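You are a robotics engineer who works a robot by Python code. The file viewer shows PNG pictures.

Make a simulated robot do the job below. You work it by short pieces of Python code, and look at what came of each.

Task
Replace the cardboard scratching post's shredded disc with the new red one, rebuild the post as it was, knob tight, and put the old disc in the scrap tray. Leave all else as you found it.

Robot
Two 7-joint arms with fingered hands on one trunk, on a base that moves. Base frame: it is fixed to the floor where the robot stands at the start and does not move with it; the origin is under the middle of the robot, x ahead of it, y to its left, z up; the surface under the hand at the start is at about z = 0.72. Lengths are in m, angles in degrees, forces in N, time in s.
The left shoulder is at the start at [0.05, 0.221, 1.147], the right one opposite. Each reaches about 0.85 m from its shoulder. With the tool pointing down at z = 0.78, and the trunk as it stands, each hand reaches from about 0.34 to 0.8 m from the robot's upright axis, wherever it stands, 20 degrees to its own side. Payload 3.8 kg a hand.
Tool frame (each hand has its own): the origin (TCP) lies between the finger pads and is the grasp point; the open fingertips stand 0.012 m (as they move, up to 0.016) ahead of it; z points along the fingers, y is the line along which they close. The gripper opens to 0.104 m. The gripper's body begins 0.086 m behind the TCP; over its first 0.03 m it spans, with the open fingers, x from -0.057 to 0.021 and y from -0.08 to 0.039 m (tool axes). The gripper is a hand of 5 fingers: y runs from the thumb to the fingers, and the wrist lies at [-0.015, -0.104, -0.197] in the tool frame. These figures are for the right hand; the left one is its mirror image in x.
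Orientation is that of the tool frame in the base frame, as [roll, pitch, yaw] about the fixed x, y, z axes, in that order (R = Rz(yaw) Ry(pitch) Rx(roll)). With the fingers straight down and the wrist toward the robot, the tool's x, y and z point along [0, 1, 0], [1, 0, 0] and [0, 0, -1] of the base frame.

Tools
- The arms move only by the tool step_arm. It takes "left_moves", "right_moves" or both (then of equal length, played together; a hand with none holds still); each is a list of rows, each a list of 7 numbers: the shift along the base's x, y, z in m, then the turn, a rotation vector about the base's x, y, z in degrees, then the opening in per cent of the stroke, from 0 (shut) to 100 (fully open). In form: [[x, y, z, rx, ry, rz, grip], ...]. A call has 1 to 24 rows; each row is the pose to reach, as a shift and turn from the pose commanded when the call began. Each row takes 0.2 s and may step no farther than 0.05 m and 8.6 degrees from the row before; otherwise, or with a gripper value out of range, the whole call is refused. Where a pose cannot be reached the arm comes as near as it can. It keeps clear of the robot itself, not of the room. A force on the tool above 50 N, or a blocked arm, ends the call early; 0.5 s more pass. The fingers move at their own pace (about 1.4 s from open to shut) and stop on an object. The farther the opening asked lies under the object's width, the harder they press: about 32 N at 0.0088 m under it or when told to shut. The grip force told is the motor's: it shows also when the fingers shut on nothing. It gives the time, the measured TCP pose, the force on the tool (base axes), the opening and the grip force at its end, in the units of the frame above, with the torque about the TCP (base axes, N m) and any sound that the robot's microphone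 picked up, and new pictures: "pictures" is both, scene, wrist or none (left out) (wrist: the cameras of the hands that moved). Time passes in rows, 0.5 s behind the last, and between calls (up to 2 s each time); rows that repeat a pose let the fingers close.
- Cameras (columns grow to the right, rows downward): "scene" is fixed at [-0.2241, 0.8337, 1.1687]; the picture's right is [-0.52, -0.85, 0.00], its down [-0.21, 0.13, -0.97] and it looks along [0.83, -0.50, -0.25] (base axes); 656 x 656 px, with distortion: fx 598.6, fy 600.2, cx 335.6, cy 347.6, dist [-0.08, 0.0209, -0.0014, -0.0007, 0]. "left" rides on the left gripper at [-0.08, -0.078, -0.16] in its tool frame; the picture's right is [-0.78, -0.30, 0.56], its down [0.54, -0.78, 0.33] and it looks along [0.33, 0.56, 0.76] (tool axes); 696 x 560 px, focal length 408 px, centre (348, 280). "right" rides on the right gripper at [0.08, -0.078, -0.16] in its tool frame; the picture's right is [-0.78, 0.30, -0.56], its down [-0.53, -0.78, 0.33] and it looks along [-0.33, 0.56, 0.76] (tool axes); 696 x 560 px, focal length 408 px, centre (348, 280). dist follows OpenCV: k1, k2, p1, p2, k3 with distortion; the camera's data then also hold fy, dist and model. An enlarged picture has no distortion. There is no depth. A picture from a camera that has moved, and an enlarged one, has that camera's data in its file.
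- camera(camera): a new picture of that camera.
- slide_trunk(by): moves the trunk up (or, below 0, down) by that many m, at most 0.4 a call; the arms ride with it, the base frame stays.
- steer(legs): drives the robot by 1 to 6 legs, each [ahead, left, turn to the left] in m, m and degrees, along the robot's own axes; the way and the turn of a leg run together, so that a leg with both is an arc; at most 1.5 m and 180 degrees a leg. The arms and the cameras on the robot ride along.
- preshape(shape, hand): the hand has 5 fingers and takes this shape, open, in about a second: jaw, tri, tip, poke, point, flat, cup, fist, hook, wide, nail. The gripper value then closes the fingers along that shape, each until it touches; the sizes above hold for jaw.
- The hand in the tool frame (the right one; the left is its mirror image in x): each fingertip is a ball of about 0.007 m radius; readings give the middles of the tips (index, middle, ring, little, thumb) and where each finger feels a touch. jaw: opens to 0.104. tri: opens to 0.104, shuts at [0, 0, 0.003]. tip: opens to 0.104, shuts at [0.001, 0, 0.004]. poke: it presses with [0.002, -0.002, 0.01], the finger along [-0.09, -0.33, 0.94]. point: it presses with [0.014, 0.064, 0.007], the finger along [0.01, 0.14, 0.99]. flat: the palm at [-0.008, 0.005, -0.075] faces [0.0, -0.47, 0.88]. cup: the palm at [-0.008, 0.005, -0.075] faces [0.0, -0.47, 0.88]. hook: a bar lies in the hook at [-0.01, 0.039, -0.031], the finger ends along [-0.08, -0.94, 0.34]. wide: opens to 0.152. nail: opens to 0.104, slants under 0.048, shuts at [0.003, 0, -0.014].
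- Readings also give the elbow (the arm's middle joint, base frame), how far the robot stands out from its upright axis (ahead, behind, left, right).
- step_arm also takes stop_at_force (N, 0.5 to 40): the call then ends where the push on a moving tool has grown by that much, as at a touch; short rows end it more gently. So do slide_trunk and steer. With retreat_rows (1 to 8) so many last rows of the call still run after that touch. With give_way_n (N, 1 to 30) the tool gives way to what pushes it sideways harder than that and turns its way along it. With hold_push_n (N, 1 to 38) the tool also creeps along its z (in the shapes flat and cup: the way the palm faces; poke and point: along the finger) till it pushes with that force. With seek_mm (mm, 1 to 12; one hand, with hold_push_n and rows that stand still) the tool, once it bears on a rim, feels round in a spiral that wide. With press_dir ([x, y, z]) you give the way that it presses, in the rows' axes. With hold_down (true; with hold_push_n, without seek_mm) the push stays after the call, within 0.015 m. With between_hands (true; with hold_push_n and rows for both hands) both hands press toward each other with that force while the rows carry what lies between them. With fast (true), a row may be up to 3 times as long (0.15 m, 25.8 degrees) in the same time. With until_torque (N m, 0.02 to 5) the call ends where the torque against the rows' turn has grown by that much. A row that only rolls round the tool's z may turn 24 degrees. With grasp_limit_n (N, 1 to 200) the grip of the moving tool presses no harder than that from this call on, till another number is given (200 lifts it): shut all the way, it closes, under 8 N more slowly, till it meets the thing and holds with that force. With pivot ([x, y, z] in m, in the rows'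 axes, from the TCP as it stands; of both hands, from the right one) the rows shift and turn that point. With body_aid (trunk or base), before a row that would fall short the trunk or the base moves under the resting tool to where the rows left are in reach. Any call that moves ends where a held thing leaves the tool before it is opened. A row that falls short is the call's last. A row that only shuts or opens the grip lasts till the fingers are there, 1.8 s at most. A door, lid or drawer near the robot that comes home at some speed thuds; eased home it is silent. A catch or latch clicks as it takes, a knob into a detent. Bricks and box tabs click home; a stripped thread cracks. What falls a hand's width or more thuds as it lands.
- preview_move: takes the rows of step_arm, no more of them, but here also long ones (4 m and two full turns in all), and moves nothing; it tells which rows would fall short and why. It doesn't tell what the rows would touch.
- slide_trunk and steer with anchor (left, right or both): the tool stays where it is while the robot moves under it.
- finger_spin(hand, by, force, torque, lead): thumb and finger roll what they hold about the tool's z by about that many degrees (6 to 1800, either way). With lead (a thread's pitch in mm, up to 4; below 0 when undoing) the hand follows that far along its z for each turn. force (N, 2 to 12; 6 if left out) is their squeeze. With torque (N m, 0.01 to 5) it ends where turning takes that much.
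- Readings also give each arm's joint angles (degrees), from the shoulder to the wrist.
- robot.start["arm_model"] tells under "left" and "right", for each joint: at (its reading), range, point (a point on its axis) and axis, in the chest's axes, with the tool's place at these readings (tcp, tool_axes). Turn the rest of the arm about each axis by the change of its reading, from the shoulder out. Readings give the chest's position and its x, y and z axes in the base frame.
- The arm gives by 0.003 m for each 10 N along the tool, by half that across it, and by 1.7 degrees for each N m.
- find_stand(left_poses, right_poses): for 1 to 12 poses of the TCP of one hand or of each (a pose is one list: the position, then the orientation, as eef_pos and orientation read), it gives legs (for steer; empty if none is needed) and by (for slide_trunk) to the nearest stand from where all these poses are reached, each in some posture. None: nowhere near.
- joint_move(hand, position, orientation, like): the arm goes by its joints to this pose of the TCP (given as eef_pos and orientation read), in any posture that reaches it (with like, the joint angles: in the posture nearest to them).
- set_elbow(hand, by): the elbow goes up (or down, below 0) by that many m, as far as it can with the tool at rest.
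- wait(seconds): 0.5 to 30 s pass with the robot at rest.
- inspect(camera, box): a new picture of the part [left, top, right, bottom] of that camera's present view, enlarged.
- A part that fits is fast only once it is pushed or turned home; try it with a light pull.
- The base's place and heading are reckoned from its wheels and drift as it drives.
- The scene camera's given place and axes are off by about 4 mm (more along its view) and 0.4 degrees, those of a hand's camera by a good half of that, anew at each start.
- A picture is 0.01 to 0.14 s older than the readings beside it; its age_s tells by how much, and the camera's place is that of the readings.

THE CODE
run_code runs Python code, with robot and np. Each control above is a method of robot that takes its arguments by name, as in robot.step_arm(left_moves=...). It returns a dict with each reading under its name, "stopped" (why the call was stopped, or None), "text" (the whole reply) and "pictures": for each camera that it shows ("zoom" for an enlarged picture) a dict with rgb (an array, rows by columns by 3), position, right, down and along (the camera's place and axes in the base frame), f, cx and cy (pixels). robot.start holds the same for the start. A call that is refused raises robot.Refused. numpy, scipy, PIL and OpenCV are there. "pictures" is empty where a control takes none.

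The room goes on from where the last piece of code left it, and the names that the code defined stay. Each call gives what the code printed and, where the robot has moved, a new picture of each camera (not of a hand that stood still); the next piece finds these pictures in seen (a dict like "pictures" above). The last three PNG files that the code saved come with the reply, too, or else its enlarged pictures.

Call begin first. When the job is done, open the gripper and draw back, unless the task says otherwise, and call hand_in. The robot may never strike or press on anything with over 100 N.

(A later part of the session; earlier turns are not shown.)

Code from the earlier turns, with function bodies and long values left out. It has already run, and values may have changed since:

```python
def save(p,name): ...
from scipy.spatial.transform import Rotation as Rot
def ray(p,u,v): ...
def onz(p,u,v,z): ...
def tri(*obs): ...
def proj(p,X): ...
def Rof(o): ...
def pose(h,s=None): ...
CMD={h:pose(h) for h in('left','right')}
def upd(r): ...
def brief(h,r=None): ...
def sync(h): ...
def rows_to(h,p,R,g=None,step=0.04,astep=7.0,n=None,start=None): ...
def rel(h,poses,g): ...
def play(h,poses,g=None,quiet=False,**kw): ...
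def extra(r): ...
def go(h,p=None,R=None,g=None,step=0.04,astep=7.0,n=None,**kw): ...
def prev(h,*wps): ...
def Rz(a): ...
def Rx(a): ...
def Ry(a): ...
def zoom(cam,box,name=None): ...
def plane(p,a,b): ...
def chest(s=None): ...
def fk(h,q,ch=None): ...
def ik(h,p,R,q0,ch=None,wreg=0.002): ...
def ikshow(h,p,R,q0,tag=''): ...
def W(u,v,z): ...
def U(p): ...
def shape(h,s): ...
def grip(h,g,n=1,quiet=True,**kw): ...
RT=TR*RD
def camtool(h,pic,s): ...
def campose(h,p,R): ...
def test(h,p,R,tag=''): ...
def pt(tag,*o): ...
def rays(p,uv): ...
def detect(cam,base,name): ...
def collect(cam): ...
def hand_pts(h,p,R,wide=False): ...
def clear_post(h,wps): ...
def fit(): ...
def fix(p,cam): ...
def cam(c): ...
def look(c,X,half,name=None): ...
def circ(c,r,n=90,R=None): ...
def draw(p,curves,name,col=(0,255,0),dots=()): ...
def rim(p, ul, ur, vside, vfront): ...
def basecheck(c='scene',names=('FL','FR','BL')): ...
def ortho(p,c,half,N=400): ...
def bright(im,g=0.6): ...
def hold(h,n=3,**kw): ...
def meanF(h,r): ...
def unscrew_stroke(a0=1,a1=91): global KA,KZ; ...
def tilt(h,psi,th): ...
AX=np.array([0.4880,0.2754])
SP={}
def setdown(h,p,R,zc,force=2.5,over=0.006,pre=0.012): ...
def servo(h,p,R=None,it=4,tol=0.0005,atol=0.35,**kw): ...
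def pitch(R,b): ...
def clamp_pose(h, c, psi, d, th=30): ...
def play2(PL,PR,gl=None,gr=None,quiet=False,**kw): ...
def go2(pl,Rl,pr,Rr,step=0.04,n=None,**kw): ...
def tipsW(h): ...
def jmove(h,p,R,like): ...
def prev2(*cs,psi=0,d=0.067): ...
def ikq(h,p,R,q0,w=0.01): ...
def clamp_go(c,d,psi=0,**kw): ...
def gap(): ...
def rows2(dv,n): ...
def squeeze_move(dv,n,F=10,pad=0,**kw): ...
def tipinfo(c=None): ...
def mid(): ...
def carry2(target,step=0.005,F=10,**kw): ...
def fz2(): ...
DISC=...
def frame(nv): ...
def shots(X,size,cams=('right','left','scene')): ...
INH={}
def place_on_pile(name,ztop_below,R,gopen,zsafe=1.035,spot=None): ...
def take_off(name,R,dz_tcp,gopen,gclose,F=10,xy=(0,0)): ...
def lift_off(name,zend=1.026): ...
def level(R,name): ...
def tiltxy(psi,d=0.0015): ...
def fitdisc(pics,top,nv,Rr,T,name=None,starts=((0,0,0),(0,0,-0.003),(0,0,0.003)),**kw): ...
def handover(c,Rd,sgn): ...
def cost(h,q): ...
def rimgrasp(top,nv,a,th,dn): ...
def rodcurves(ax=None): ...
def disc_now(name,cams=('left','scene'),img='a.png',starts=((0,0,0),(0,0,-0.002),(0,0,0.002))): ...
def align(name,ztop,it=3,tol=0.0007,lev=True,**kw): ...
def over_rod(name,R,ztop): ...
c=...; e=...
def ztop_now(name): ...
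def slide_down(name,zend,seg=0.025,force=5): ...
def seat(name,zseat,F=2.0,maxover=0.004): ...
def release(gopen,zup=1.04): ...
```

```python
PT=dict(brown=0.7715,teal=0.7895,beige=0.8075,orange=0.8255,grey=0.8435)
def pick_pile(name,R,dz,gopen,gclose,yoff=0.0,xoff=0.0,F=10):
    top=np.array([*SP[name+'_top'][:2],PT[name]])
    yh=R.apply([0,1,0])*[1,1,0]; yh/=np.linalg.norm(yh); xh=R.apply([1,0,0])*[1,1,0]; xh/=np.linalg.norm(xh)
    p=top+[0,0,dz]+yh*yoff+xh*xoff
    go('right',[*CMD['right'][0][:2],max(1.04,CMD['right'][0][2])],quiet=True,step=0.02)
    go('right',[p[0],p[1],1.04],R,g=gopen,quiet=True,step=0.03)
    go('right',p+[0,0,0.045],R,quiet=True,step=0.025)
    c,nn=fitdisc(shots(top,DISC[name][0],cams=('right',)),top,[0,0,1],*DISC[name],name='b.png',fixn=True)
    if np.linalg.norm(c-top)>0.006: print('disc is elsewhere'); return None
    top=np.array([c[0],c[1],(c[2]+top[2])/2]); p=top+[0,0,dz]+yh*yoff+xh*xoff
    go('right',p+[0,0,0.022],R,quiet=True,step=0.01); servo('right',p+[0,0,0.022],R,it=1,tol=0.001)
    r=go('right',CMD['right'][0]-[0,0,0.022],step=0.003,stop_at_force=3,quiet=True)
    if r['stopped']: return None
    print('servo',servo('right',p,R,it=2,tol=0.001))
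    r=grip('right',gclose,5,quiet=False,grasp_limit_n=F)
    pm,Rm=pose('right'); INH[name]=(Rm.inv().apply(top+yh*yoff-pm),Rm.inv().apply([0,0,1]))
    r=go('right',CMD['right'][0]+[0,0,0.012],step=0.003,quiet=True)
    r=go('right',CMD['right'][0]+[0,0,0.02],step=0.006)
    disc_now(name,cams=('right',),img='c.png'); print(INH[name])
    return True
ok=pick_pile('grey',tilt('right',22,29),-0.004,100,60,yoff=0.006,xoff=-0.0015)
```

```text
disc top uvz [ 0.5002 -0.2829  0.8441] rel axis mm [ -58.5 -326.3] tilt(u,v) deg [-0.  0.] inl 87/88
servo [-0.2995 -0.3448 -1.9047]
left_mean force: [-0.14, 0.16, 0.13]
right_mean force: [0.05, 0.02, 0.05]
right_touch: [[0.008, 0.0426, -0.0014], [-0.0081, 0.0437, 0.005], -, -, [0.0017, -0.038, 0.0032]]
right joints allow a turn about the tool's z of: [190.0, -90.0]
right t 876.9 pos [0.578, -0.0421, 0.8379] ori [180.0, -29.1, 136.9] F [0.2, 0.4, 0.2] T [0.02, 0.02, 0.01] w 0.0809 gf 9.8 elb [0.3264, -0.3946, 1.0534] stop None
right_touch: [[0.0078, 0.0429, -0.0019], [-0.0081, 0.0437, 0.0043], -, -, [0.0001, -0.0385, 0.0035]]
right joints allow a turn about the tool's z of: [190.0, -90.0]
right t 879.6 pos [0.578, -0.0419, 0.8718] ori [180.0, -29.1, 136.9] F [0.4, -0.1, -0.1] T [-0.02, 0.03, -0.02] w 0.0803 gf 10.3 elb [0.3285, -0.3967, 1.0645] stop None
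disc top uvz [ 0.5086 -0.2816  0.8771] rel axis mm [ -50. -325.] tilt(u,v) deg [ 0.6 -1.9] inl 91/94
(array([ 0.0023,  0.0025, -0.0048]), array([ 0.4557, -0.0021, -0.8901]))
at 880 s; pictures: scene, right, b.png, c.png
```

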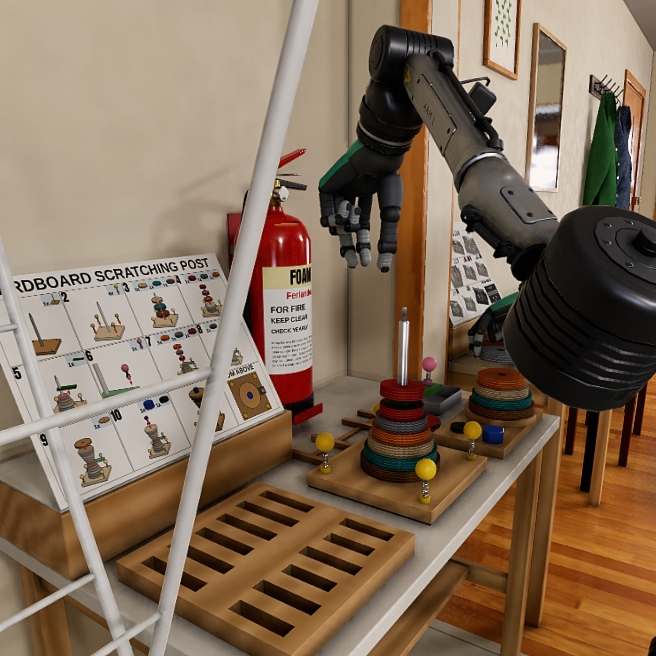

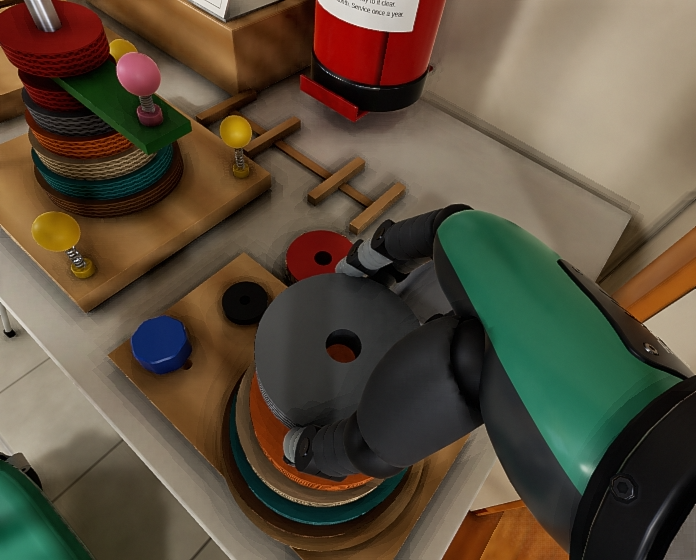

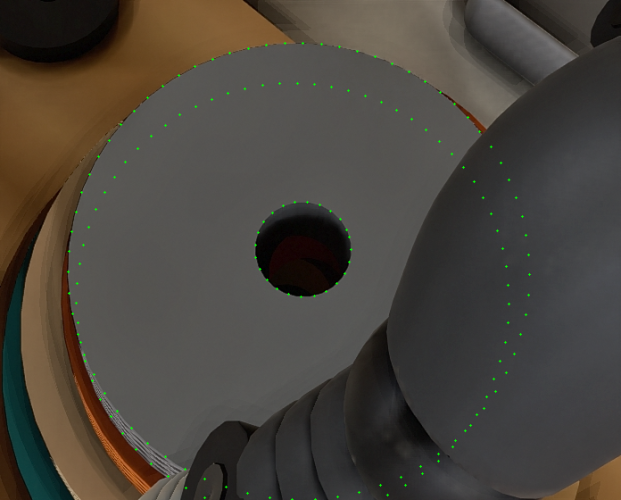

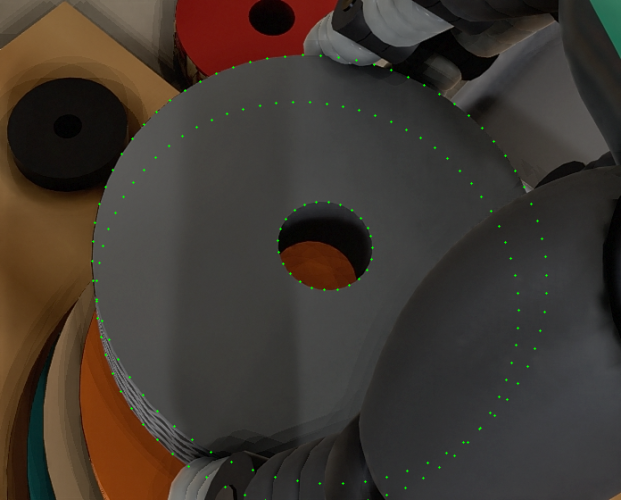

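```python
def thread_on(name,R):
    T=DISC[name][1]
    over_rod(name,R,1.012+T)
    c,nn,e=align(name,1.012+T)
    if np.linalg.norm(e)>0.002: print('not aligned'); return False
    r=go('right',CMD['right'][0]+[0,0,0.988+T-c[2]],step=0.003,stop_at_force=3,quiet=True)
    if r['stopped']: return False
    c,nn,e=align(name,0.988+T)
    return np.linalg.norm(e)<0.0015
ok=thread_on('grey',tilt('right',22,29))
if ok:
    slide_down('grey',0.905)
    if ztop_now('grey')<0.907:
        seat('grey',0.896); look('scene',[*AX,0.90],60,'b.png'); release(96); look('scene',[*AX,0.90],60,'c.png')
```

```text
disc top uvz [0.5606 0.044  1.0278] rel axis mm [1.9 0.6] tilt(u,v) deg [ 0.1 -0.2] inl 241/258
disc top uvz [0.5585 0.0431 1.03  ] rel axis mm [-0.2 -0.3] tilt(u,v) deg [ 0.  -0.2] inl 243/269
disc top uvz [0.5575 0.0432 1.0059] rel axis mm [-1.2 -0.2] tilt(u,v) deg [-0.5  1.2] inl 240/262
disc top uvz [0.5586 0.0426 1.005 ] rel axis mm [-0.  -0.7] tilt(u,v) deg [-0.4  0.9] inl 240/264
disc top uvz [0.5593 0.0433 1.0067] rel axis mm [ 0.7 -0.1] tilt(u,v) deg [-0.2  0. ] inl 250/272
disc top uvz [0.559  0.0442 1.0072] rel axis mm [0.3 0.8] tilt(u,v) deg [-0.1 -0.1] inl 244/264
ztop 0.9831 F [1.63 0.43 0.75] 
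ztop 0.9577 F [-0.39 -0.51 -0.04] 
ztop 0.9326 F [ 0.73 -0.37  0.09] 
ztop 0.9086 F [ 0.3  -0.22 -0.56] 
ztop 0.9043 F [ 0.47 -0.79 -0.02] 
seated: ztop 0.8959 F [-0.02 -0.7   2.33]
[]
at 919 s; pictures: scene, right, a.png, b.png, c.png
```

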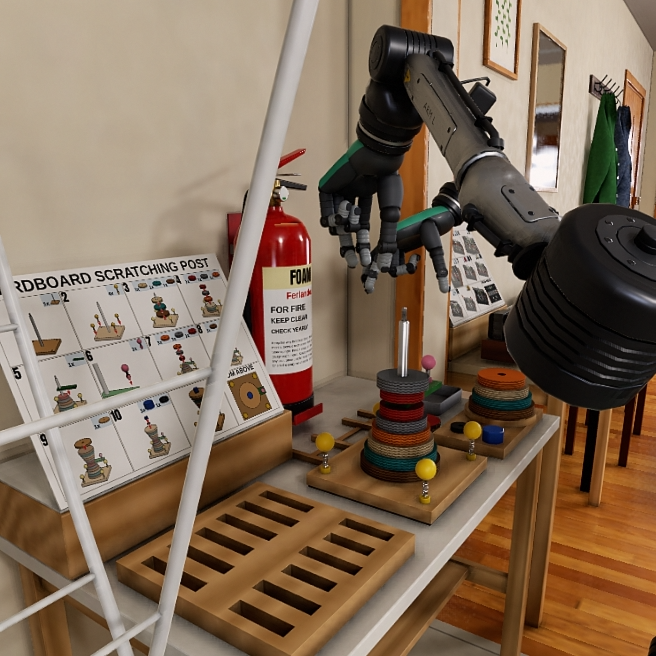

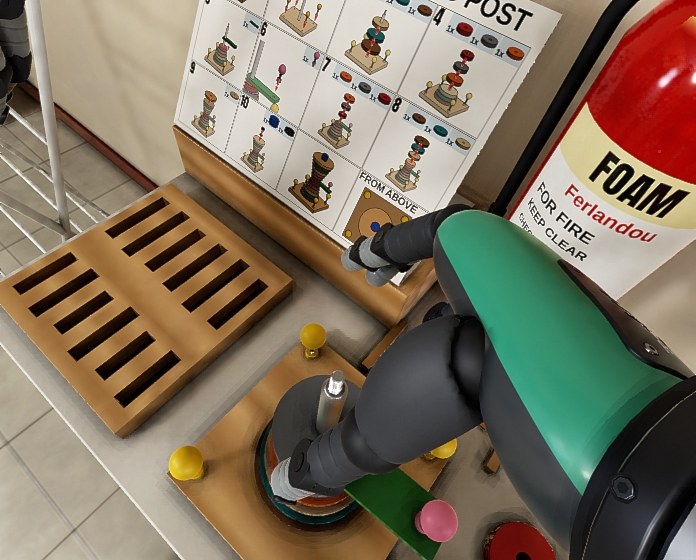

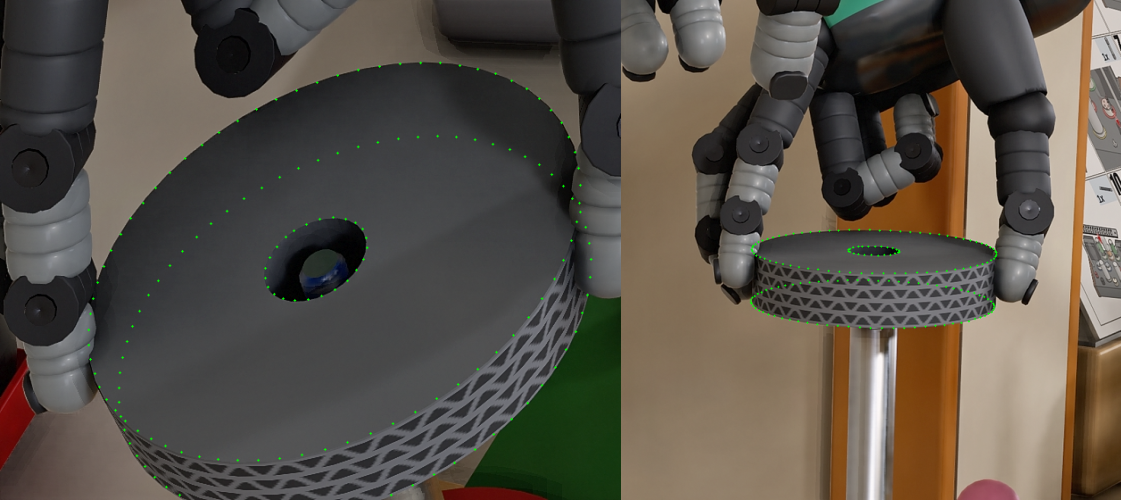

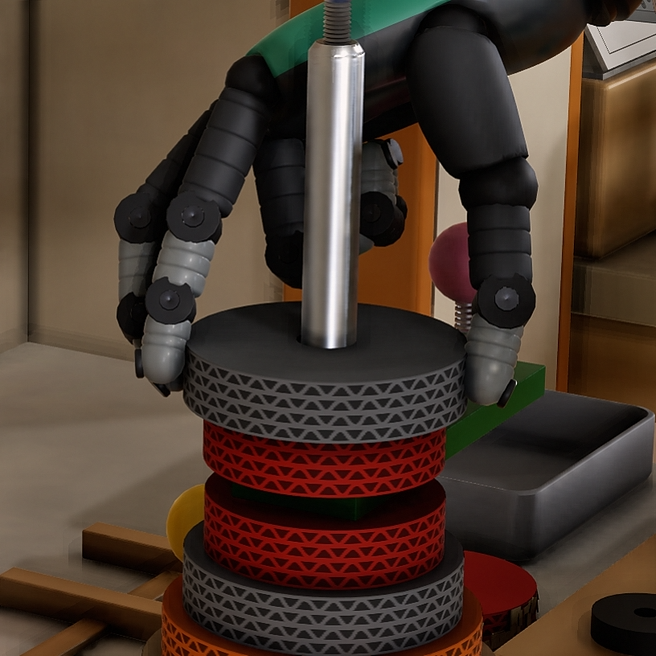

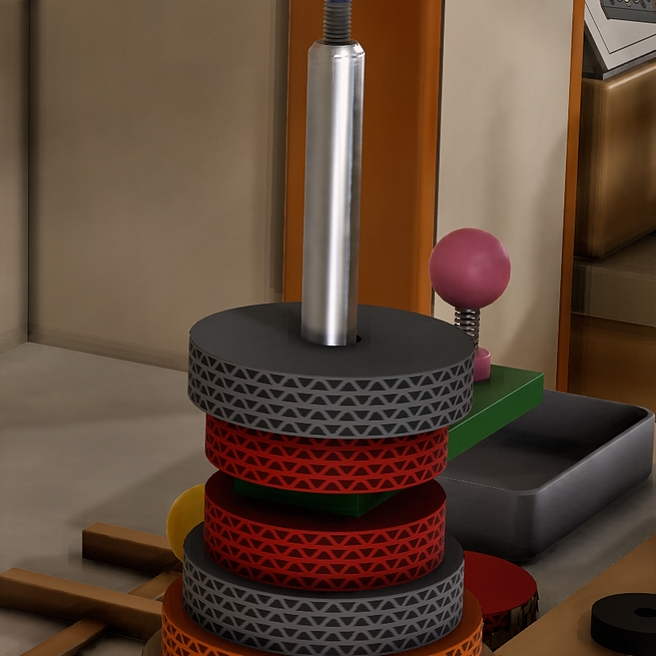

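```python
ok=pick_pile('orange',tilt('right',20,26),-0.0035,100,72,yoff=0.0015,xoff=-0.0015)
if ok:
    print('tilt in hand',np.degrees(np.arcsin(INH['orange'][1][0])))
    ok=INH['orange'][1][0]>0.375 and thread_on('orange',tilt('right',20,26))
if ok:
    slide_down('orange',0.921)
    if ztop_now('orange')<0.923:
        seat('orange',0.914); release(100); look('scene',[*AX,0.92],60,'c.png')
```

```text
disc top uvz [ 0.5043 -0.2844  0.8271] rel axis mm [ -54.4 -327.7] tilt(u,v) deg [ 0. -0.] inl 88/88
servo [-0.7735  0.6067 -0.113 ]
left_mean force: [-0.03, -0.15, 0.1]
right_mean force: [0.11, -0.02, 0.12]
right_touch: [[0.0081, 0.0458, 0.0024], [-0.0081, 0.047, 0.005], -, -, [0.001, -0.0463, -0.0029]]
right joints allow a turn about the tool's z of: [200.0, -100.0]
right t 929.3 pos [0.5785, -0.0439, 0.8228] ori [-179.8, -26.2, 134.9] F [0.1, 0.5, 0.0] T [-0.01, 0.01, 0.03] w 0.0889 gf 9.6 elb [0.3274, -0.395, 1.0545] stop None
right_touch: [[0.0083, 0.0462, 0.0018], [-0.0078, 0.0468, 0.0042], -, -, [0.0017, -0.0468, -0.0029]]
right joints allow a turn about the tool's z of: [200.0, -100.0]
right t 931.8 pos [0.5804, -0.0439, 0.8549] ori [-179.7, -26.1, 134.8] F [0.0, 0.2, 0.5] T [0.0, 0.0, -0.02] w 0.0889 gf 10.2 elb [0.3269, -0.3973, 1.0652] stop None
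disc top uvz [ 0.508  -0.284   0.8595] rel axis mm [ -50.6 -327.4] tilt(u,v) deg [ 0.4 -0.6] inl 91/94
(array([ 0.0028,  0.0009, -0.0038]), array([ 0.4294, -0.0006, -0.9031]))
tilt in hand 25.430980305266107
disc top uvz [0.5583 0.0417 1.0274] rel axis mm [-0.4 -1.7] tilt(u,v) deg [-0.3  0.3] inl 253/273
disc top uvz [0.5594 0.0434 1.0298] rel axis mm [0.7 0. ] tilt(u,v) deg [0.1 0.7] inl 244/264
disc top uvz [0.5584 0.0437 1.0292] rel axis mm [-0.2  0.3] tilt(u,v) deg [ 0.4 -1.2] inl 244/264
disc top uvz [0.559  0.0432 1.0297] rel axis mm [ 0.4 -0.2] tilt(u,v) deg [0.1 0.1] inl 247/270
disc top uvz [0.5593 0.0434 1.0064] rel axis mm [ 0.6 -0. ] tilt(u,v) deg [0.1 0.2] inl 245/262
ztop 0.9802 F [ 0.35 -0.18  0.11] 
ztop 0.9560 F [ 0.   -0.16  0.09] 
ztop 0.9302 F [-0.35  0.01 -0.44] 
ztop 0.9212 F [ 0.49  0.26 -0.07] 
seated: ztop 0.9135 F [1.48 0.94 2.85]
[]
at 969 s; pictures: scene, right, b.png, a.png, c.png
```

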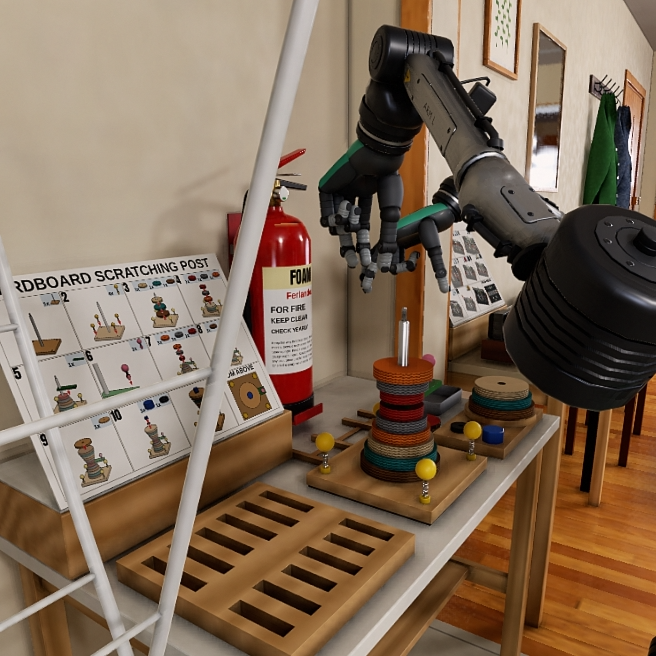

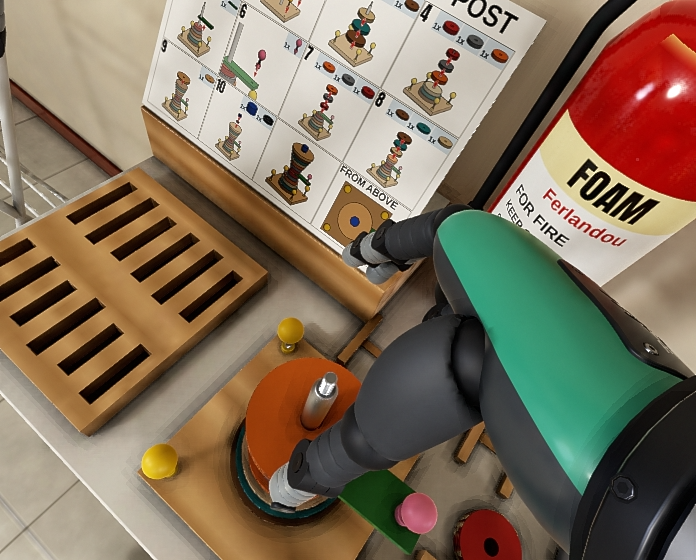

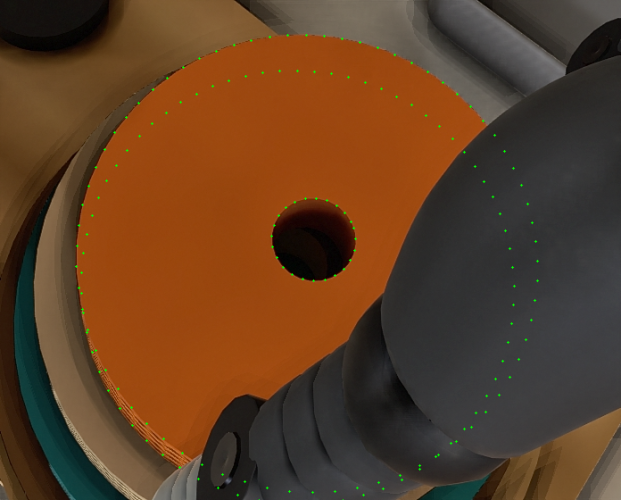

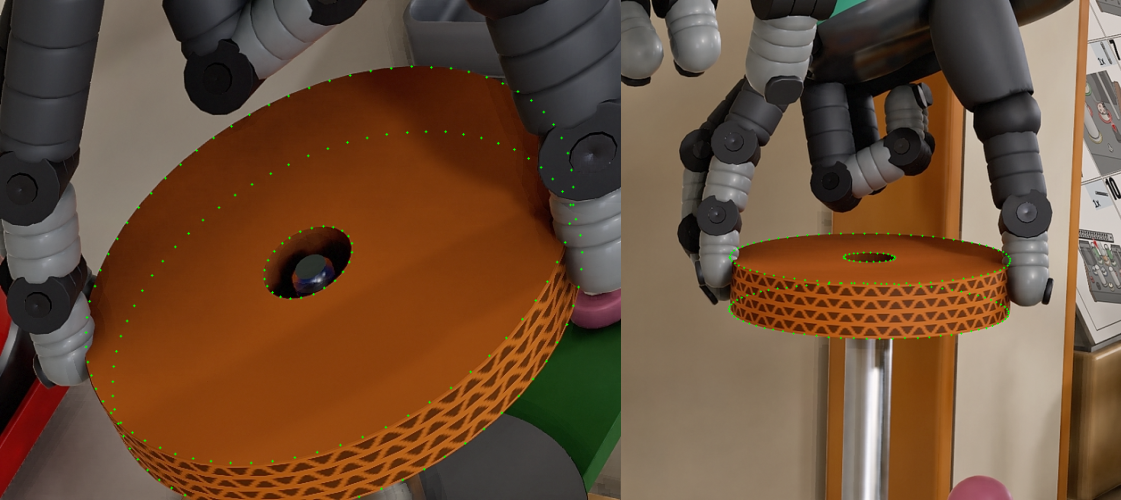

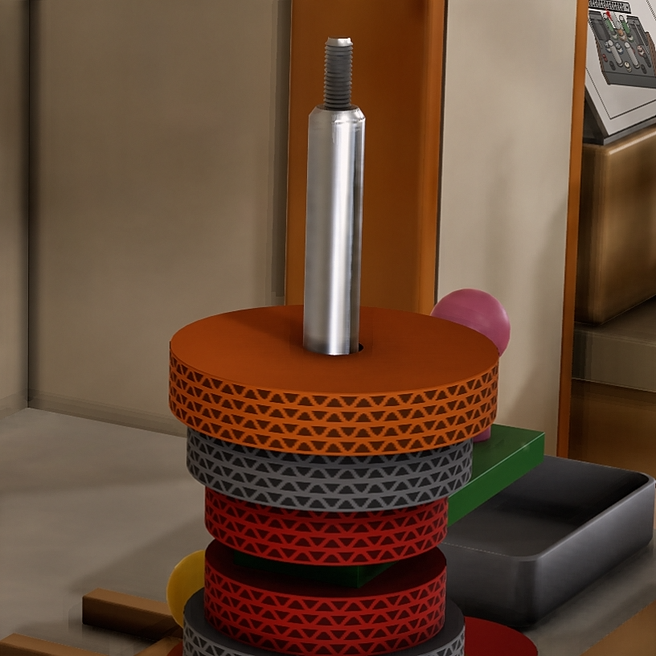

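```python
go('right',W(0.52,-0.20,1.05),Rz(15)*RT,quiet=True,step=0.03)
shape('right','wide')
ok=pick_pile('beige',Rz(15)*RT,-0.003,84,60)
if ok: ok=thread_on('beige',Rz(20)*RT)
if ok:
    slide_down('beige',0.939)
    if ztop_now('beige')<0.941:
        seat('beige',0.932); look('scene',[*AX,0.95],70,'b.png'); release(84); look('scene',[*AX,0.93],60,'c.png')
```

```text
disc top uvz [ 0.5022 -0.2839  0.8086] rel axis mm [ -56.4 -327.3] tilt(u,v) deg [ 0. -0.] inl 111/117
servo [0.2453 0.6405 0.0269]
left_mean force: [0.05, 0.02, -0.21]
right_mean force: [-0.1, 0.0, 0.79]
right_touch: [[0.0042, 0.0522, -0.0011], [-0.0097, 0.0512, 0.0038], [-0.0252, 0.0457, 0.0001], -, [0.0001, -0.0543, -0.0008]]
right joints allow a turn about the tool's z of: [140.0, -190.0]
right t 981.6 pos [0.575, -0.0454, 0.8072] ori [-180.0, 0.1, 129.7] F [1.1, 0.8, 2.6] T [-0.11, 0.1, 0.01] w 0.1007 gf 10.0 elb [0.3358, -0.3956, 1.0727] stop None
right_touch: [[0.0063, 0.0503, 0.0007], [-0.009, 0.0494, 0.004], [-0.0252, 0.0446, -0.0002], -, [-0.0012, -0.0553, -0.0013]]
right joints allow a turn about the tool's z of: [140.0, -190.0]
right t 984.2 pos [0.5753, -0.0457, 0.838] ori [179.9, 0.1, 129.7] F [0.5, -0.6, -0.4] T [0.02, 0.02, 0.04] w 0.1012 gf 10.0 elb [0.3313, -0.3984, 1.0829] stop None
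disc top uvz [ 0.4996 -0.2853  0.8388] rel axis mm [ -59.1 -328.7] tilt(u,v) deg [-0.6  4.5] inl 96/101
(array([-0.0001, -0.0026, -0.0008]), array([ 0.0768,  0.0114, -0.997 ]))
disc top uvz [0.5612 0.045  1.0281] rel axis mm [2.5 1.6] tilt(u,v) deg [-0.4 -1.4] inl 220/260
disc top uvz [0.5588 0.0421 1.0297] rel axis mm [ 0.2 -1.3] tilt(u,v) deg [0.1 0. ] inl 226/259
disc top uvz [0.5584 0.0433 1.0294] rel axis mm [-0.3 -0.1] tilt(u,v) deg [-0.1 -0.4] inl 216/259
disc top uvz [0.5576 0.0442 1.007 ] rel axis mm [-1.   0.8] tilt(u,v) deg [-0.1 -0.4] inl 205/250
disc top uvz [0.5586 0.0434 1.0052] rel axis mm [-0.   0.1] tilt(u,v) deg [-0.2  0.3] inl 195/249
ztop 0.9813 F [-0.14  0.08  0.05] 
ztop 0.9553 F [-0.04 -0.14  0.06] 
ztop 0.9383 F [-0.03  0.01 -0.1 ] 
seated: ztop 0.9319 F [ 0.56 -0.52  2.66]
[]
at 1017 s; pictures: scene, right, a.png, b.png, c.png
```

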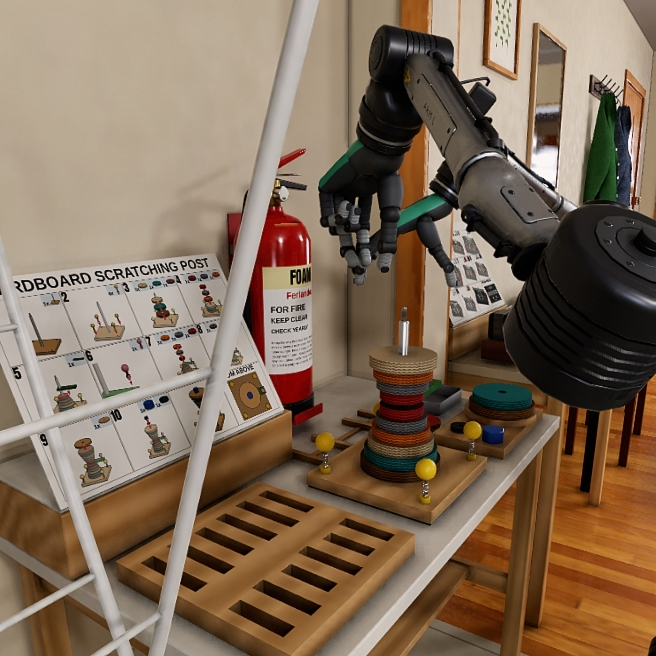

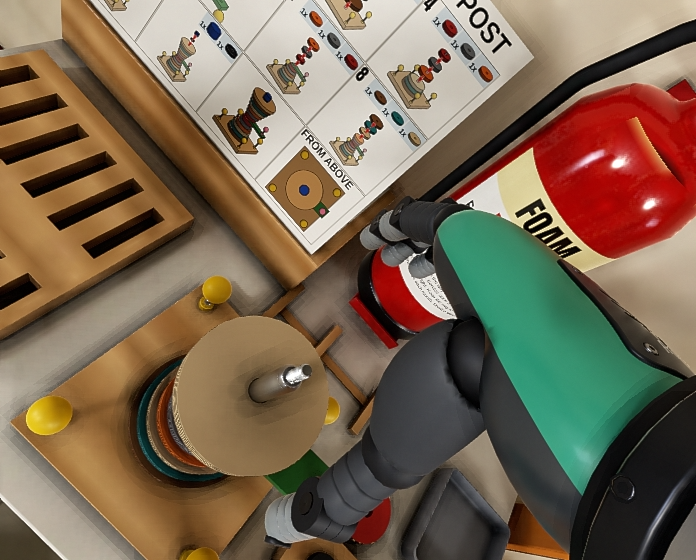

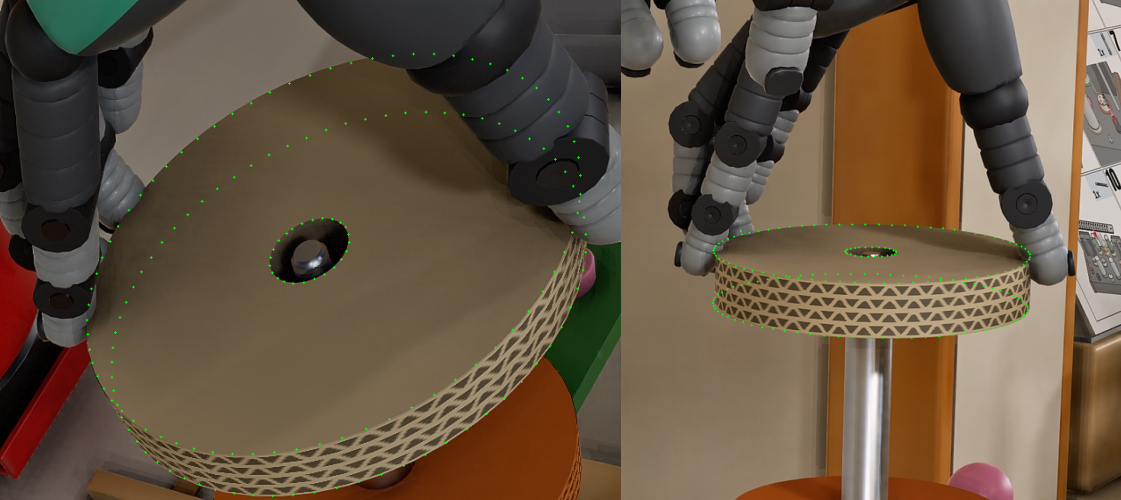

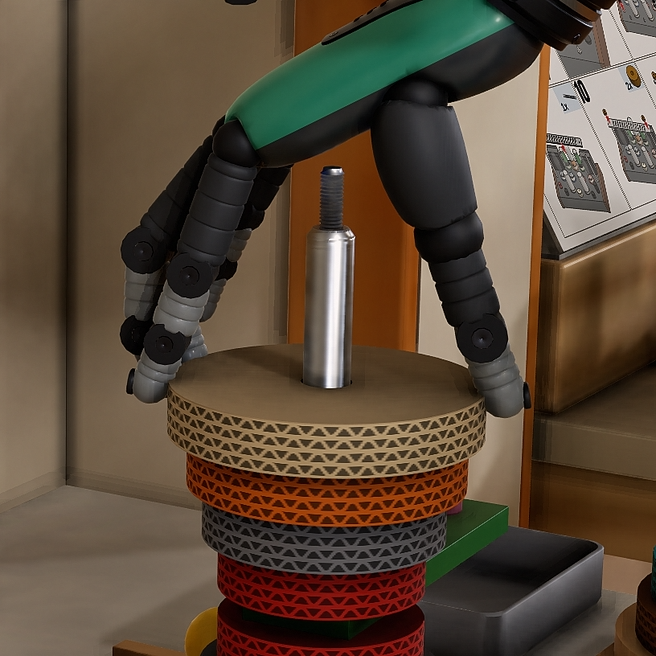

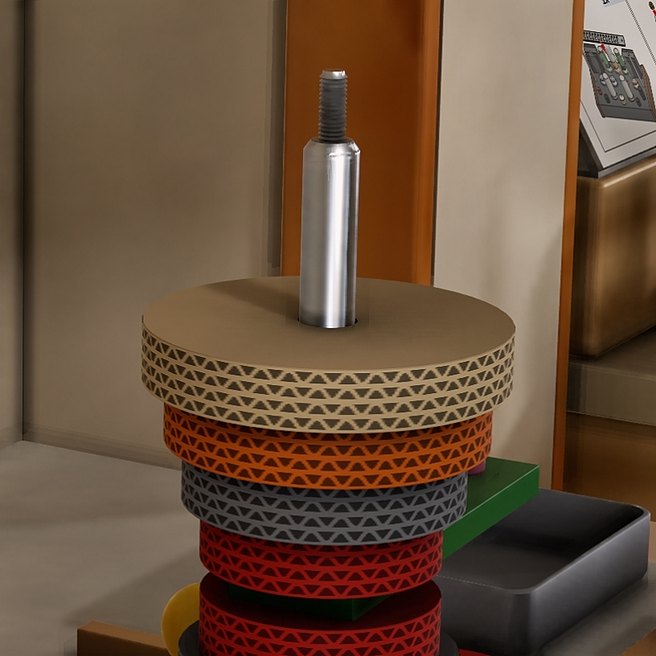

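```python
ok=pick_pile('teal',Rz(15)*RT,-0.0095,91,68)
if ok: ok=INH['teal'][0][2]<-0.004 and thread_on('teal',Rz(20)*RT)
if ok:
    slide_down('teal',0.957)
    if ztop_now('teal')<0.959:
        seat('teal',0.950); look('scene',[*AX,0.96],70,'b.png'); release(91); look('scene',[*AX,0.94],60,'c.png')
```

```text
disc top uvz [ 0.4998 -0.2839  0.7907] rel axis mm [ -58.8 -327.2] tilt(u,v) deg [ 0. -0.] inl 104/105
servo [-0.0765  0.1211  0.7964]
left_mean force: [0.18, -0.04, -0.19]
right_mean force: [-0.09, 0.02, 1.22]
right_touch: [[0.0061, 0.0587, -0.0071], [-0.0099, 0.0564, 0.0018], [-0.0245, 0.0527, -0.0002], -, [0.001, -0.0594, -0.0095]]
right joints allow a turn about the tool's z of: [150.0, -180.0]
right t 1028.6 pos [0.5737, -0.0455, 0.7819] ori [179.7, 0.2, 130.3] F [0.8, 0.3, 3.0] T [0.0, 0.06, 0.0] w 0.1142 gf 10.3 elb [0.3344, -0.3918, 1.0676] stop None
right_touch: [[0.0054, 0.0574, -0.0085], [-0.0107, 0.0555, 0.001], [-0.0249, 0.0522, 0.0004], -, [-0.0004, -0.0597, -0.0088]]
right joints allow a turn about the tool's z of: [140.0, -190.0]
right t 1031.2 pos [0.5735, -0.0468, 0.8116] ori [179.7, 0.2, 130.3] F [-0.5, 0.3, 0.4] T [-0.02, 0.02, 0.0] w 0.1175 gf 10.3 elb [0.3295, -0.3989, 1.0777] stop None
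disc top uvz [ 0.4997 -0.2851  0.8214] rel axis mm [ -59.  -328.5] tilt(u,v) deg [ 0.7 -0.4] inl 104/110
(array([-0.0003, -0.0003, -0.0098]), array([-0.0134,  0.0149, -0.9998]))
disc top uvz [0.5587 0.0426 1.0285] rel axis mm [ 0.  -0.7] tilt(u,v) deg [0.3 0. ] inl 243/260
disc top uvz [0.5588 0.0435 1.0301] rel axis mm [0.1 0.2] tilt(u,v) deg [0.3 0. ] inl 244/260
disc top uvz [0.5584 0.0429 1.0049] rel axis mm [-0.3 -0.4] tilt(u,v) deg [ 0.4 -0.8] inl 240/258
ztop 0.9790 F [ 0.78  0.61 -0.35] 
ztop 0.9578 F [ 1.29  0.59 -0.11] 
seated: ztop 0.9491 F [1.36 0.46 2.54]
[]
at 1061 s; pictures: scene, right, a.png, b.png, c.png
```

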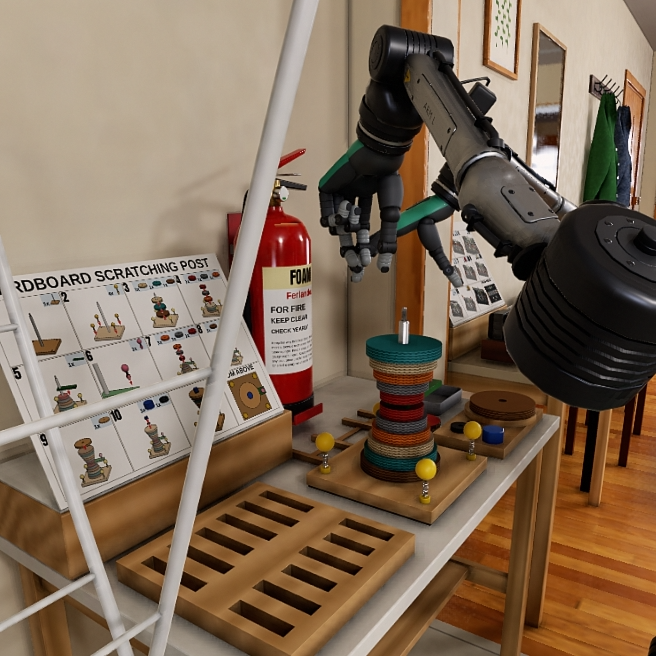

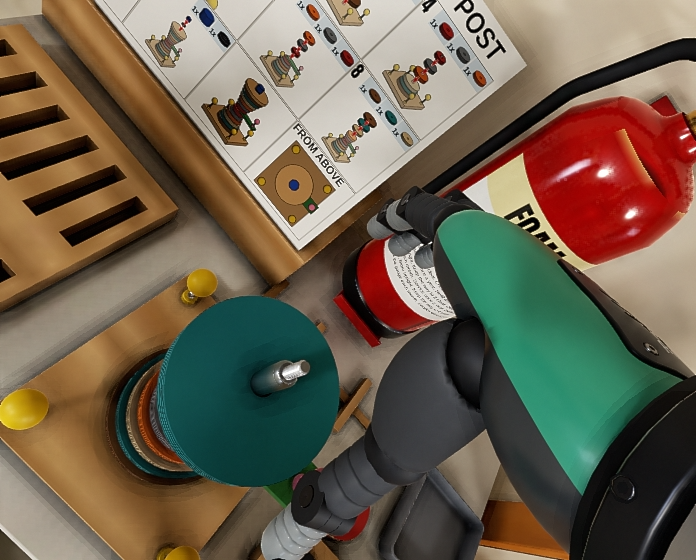

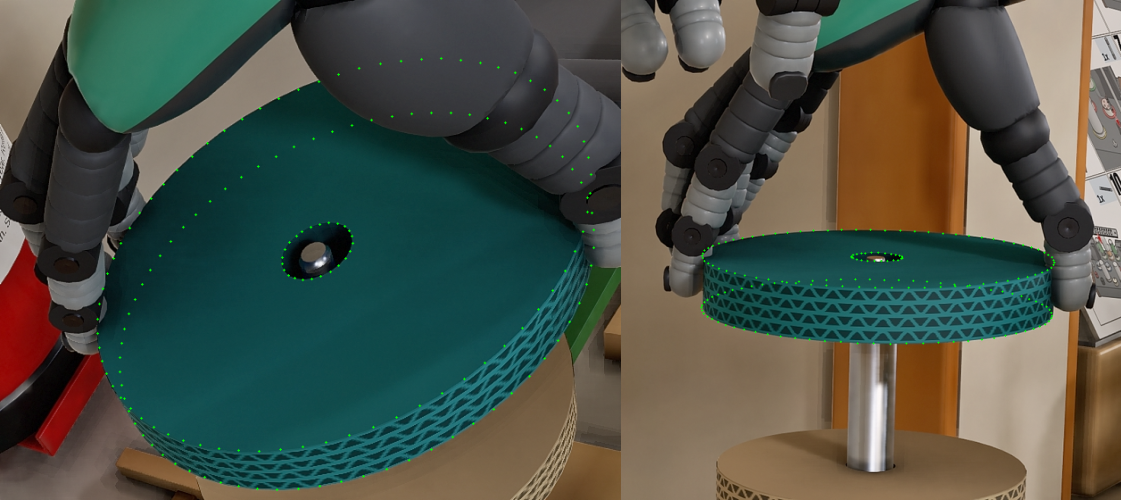

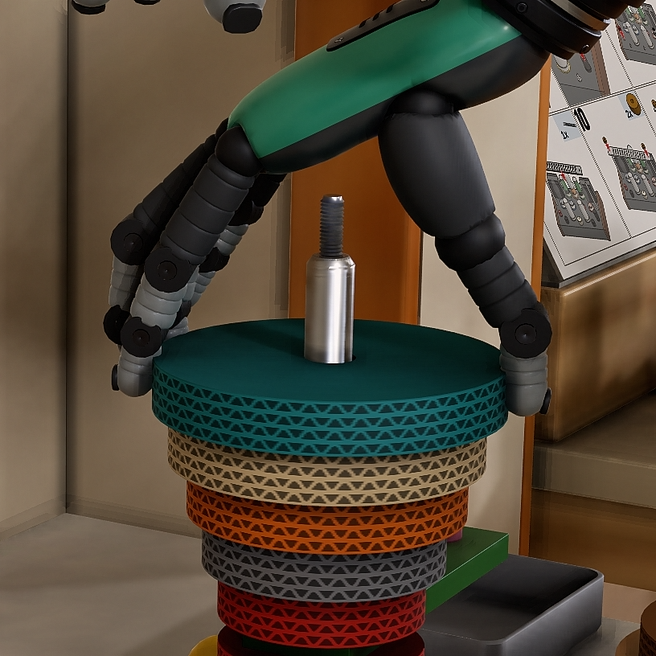

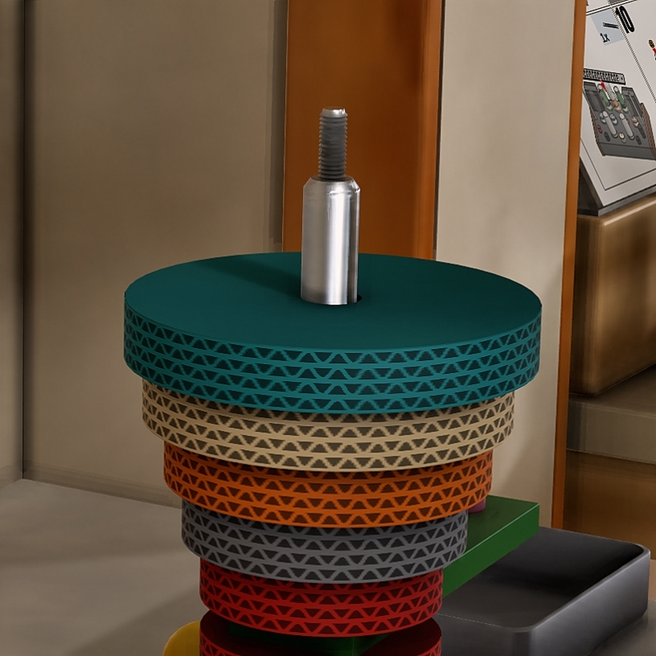

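```python
ok=pick_pile('brown',Rz(15)*RT,-0.0125,98,78)
r=upd(robot.wait(seconds=4)); print(extra(r),r['right_grip_width'],r['right_finger_force'])
disc_now('brown',cams=('right','scene'),img='a.png'); print(INH['brown'])
```

```text
disc top uvz [ 0.4988 -0.284   0.7709] rel axis mm [ -59.9 -327.3] tilt(u,v) deg [-0. -0.] inl 84/99
servo [ 0.6252 -0.827   0.1961]
left_mean force: [-0.12, -0.08, 0.12]
right_mean force: [0.09, 0.06, 1.29]
right_touch: [[0.0073, 0.0658, -0.011], [-0.01, 0.0663, -0.0023], [-0.0245, 0.0608, -0.006], -, [0.0011, -0.063, -0.0117]]
right joints allow a turn about the tool's z of: [150.0, -180.0]
right t 1072.7 pos [0.5719, -0.0456, 0.7608] ori [179.7, -0.3, 130.1] F [0.1, 1.7, 2.9] T [0.11, -0.11, 0.06] w 0.1267 gf 10.0 elb [0.3331, -0.3906, 1.0585] stop None
right_touch: [[0.0068, 0.066, -0.0102], [-0.0096, 0.0662, -0.0033], [-0.025, 0.0612, -0.0057], -, [0.0002, -0.063, -0.0117]]
right joints allow a turn about the tool's z of: [150.0, -180.0]
right t 1075.5 pos [0.5745, -0.0474, 0.7914] ori [-179.9, -0.1, 130.0] F [-0.3, -0.3, -0.7] T [0.0, -0.03, 0.0] w 0.1244 gf 9.8 elb [0.3321, -0.3955, 1.0678] stop None
disc top uvz [ 0.5019 -0.2846  0.8012] rel axis mm [ -56.7 -328. ] tilt(u,v) deg [0.7 0.9] inl 84/120
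(array([ 0.0008,  0.0015, -0.0098]), array([ 0.0133,  0.0146, -0.9998]))
['left_mean force: [-0.14, -0.05, -0.04]', 'right_mean force: [-0.02, -0.1, -0.43]', 'right_touch: [[0.0056, 0.066, -0.0099], [-0.0097, 0.0657, -0.0018], [-0.0242, 0.0614, -0.0047], -, [-0.0003, -0.0631, -0.012]]'] 0.1243 10.0
disc top uvz [ 0.5018 -0.2845  0.8007] rel axis mm [ -56.9 -327.8] tilt(u,v) deg [0.7 0.7] inl 193/253
(array([ 0.0008,  0.0015, -0.0096]), array([ 0.0115,  0.0136, -0.9998]))
at 1080 s; pictures: scene, right, b.png, c.png, a.png
```

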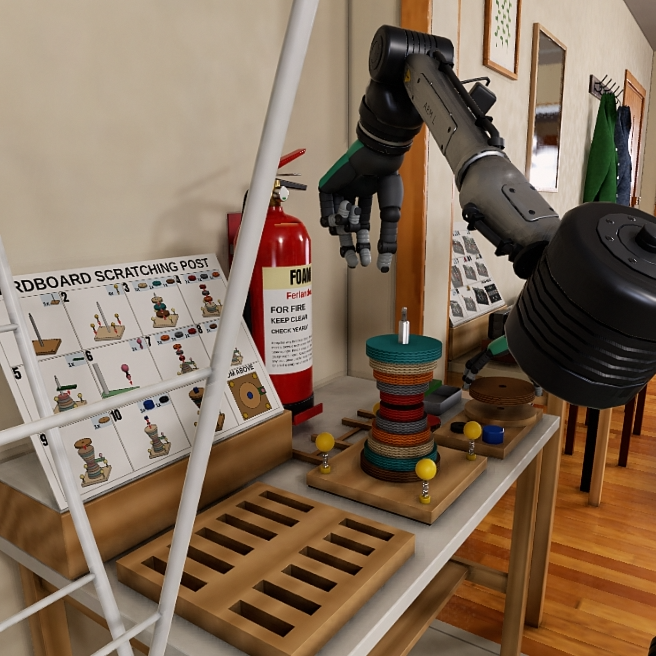

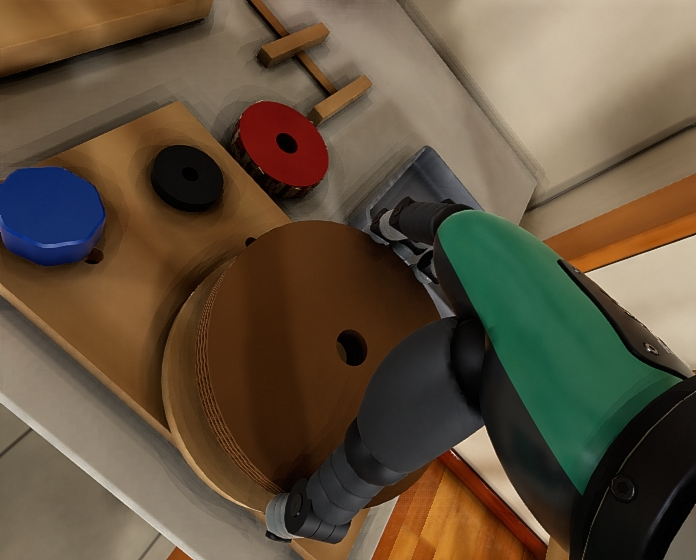

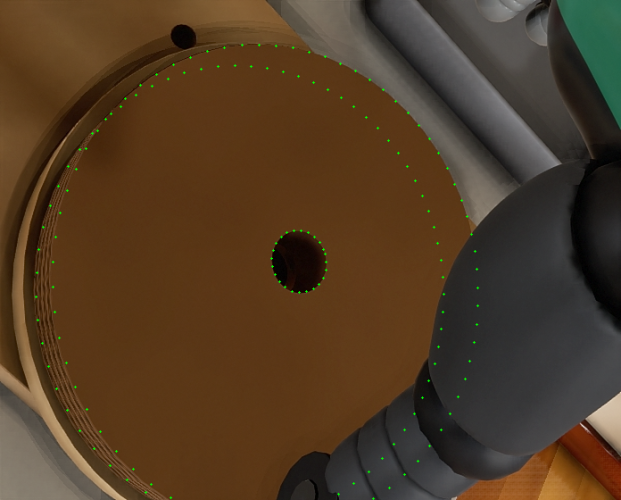

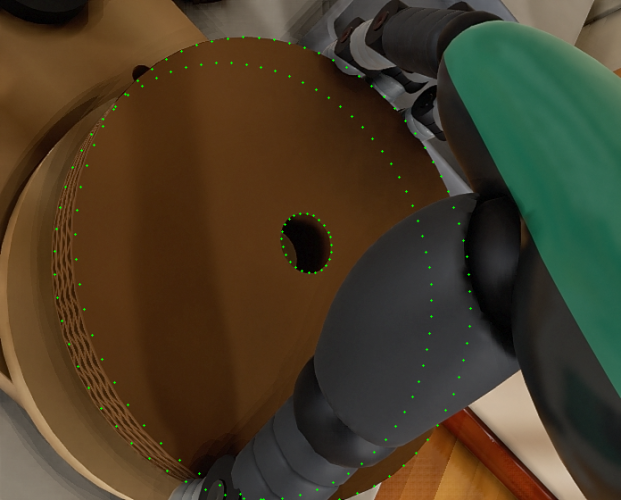

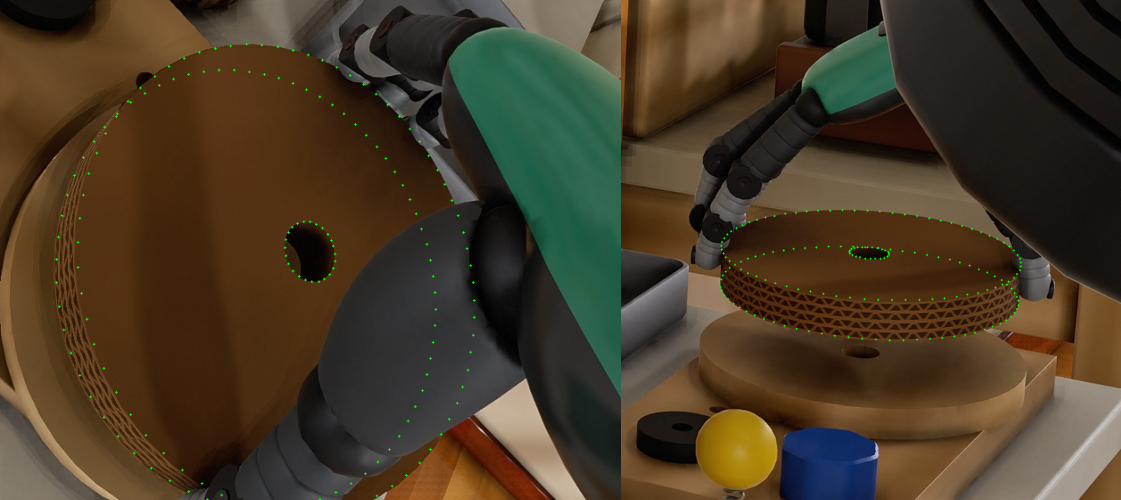

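```python
ok=thread_on('brown',Rz(20)*RT)
if ok:
    slide_down('brown',0.975)
    if ztop_now('brown')<0.977:
        seat('brown',0.968); look('scene',[*AX,0.97],70,'b.png'); release(98); look('scene',[*AX,0.94],60,'c.png')
```

```text
disc top uvz [0.5598 0.0436 1.0294] rel axis mm [1.1 0.2] tilt(u,v) deg [-0.5  0.7] inl 233/257
disc top uvz [0.5581 0.0435 1.0292] rel axis mm [-0.6  0.2] tilt(u,v) deg [-0.5  0.7] inl 228/258
disc top uvz [0.5572 0.0429 1.007 ] rel axis mm [-1.4 -0.5] tilt(u,v) deg [-0.4  0.6] inl 228/258
disc top uvz [0.5589 0.0437 1.0067] rel axis mm [0.3 0.3] tilt(u,v) deg [-0.4  0.6] inl 228/254
ztop 0.9824 F [-0.49  0.05 -0.34] 
ztop 0.9751 F [ 0.18 -0.28 -0.41] 
seated: ztop 0.9700 F [ 0.34 -0.85  2.94]
[]
at 1106 s; pictures: scene, right, a.png, b.png, c.png
```

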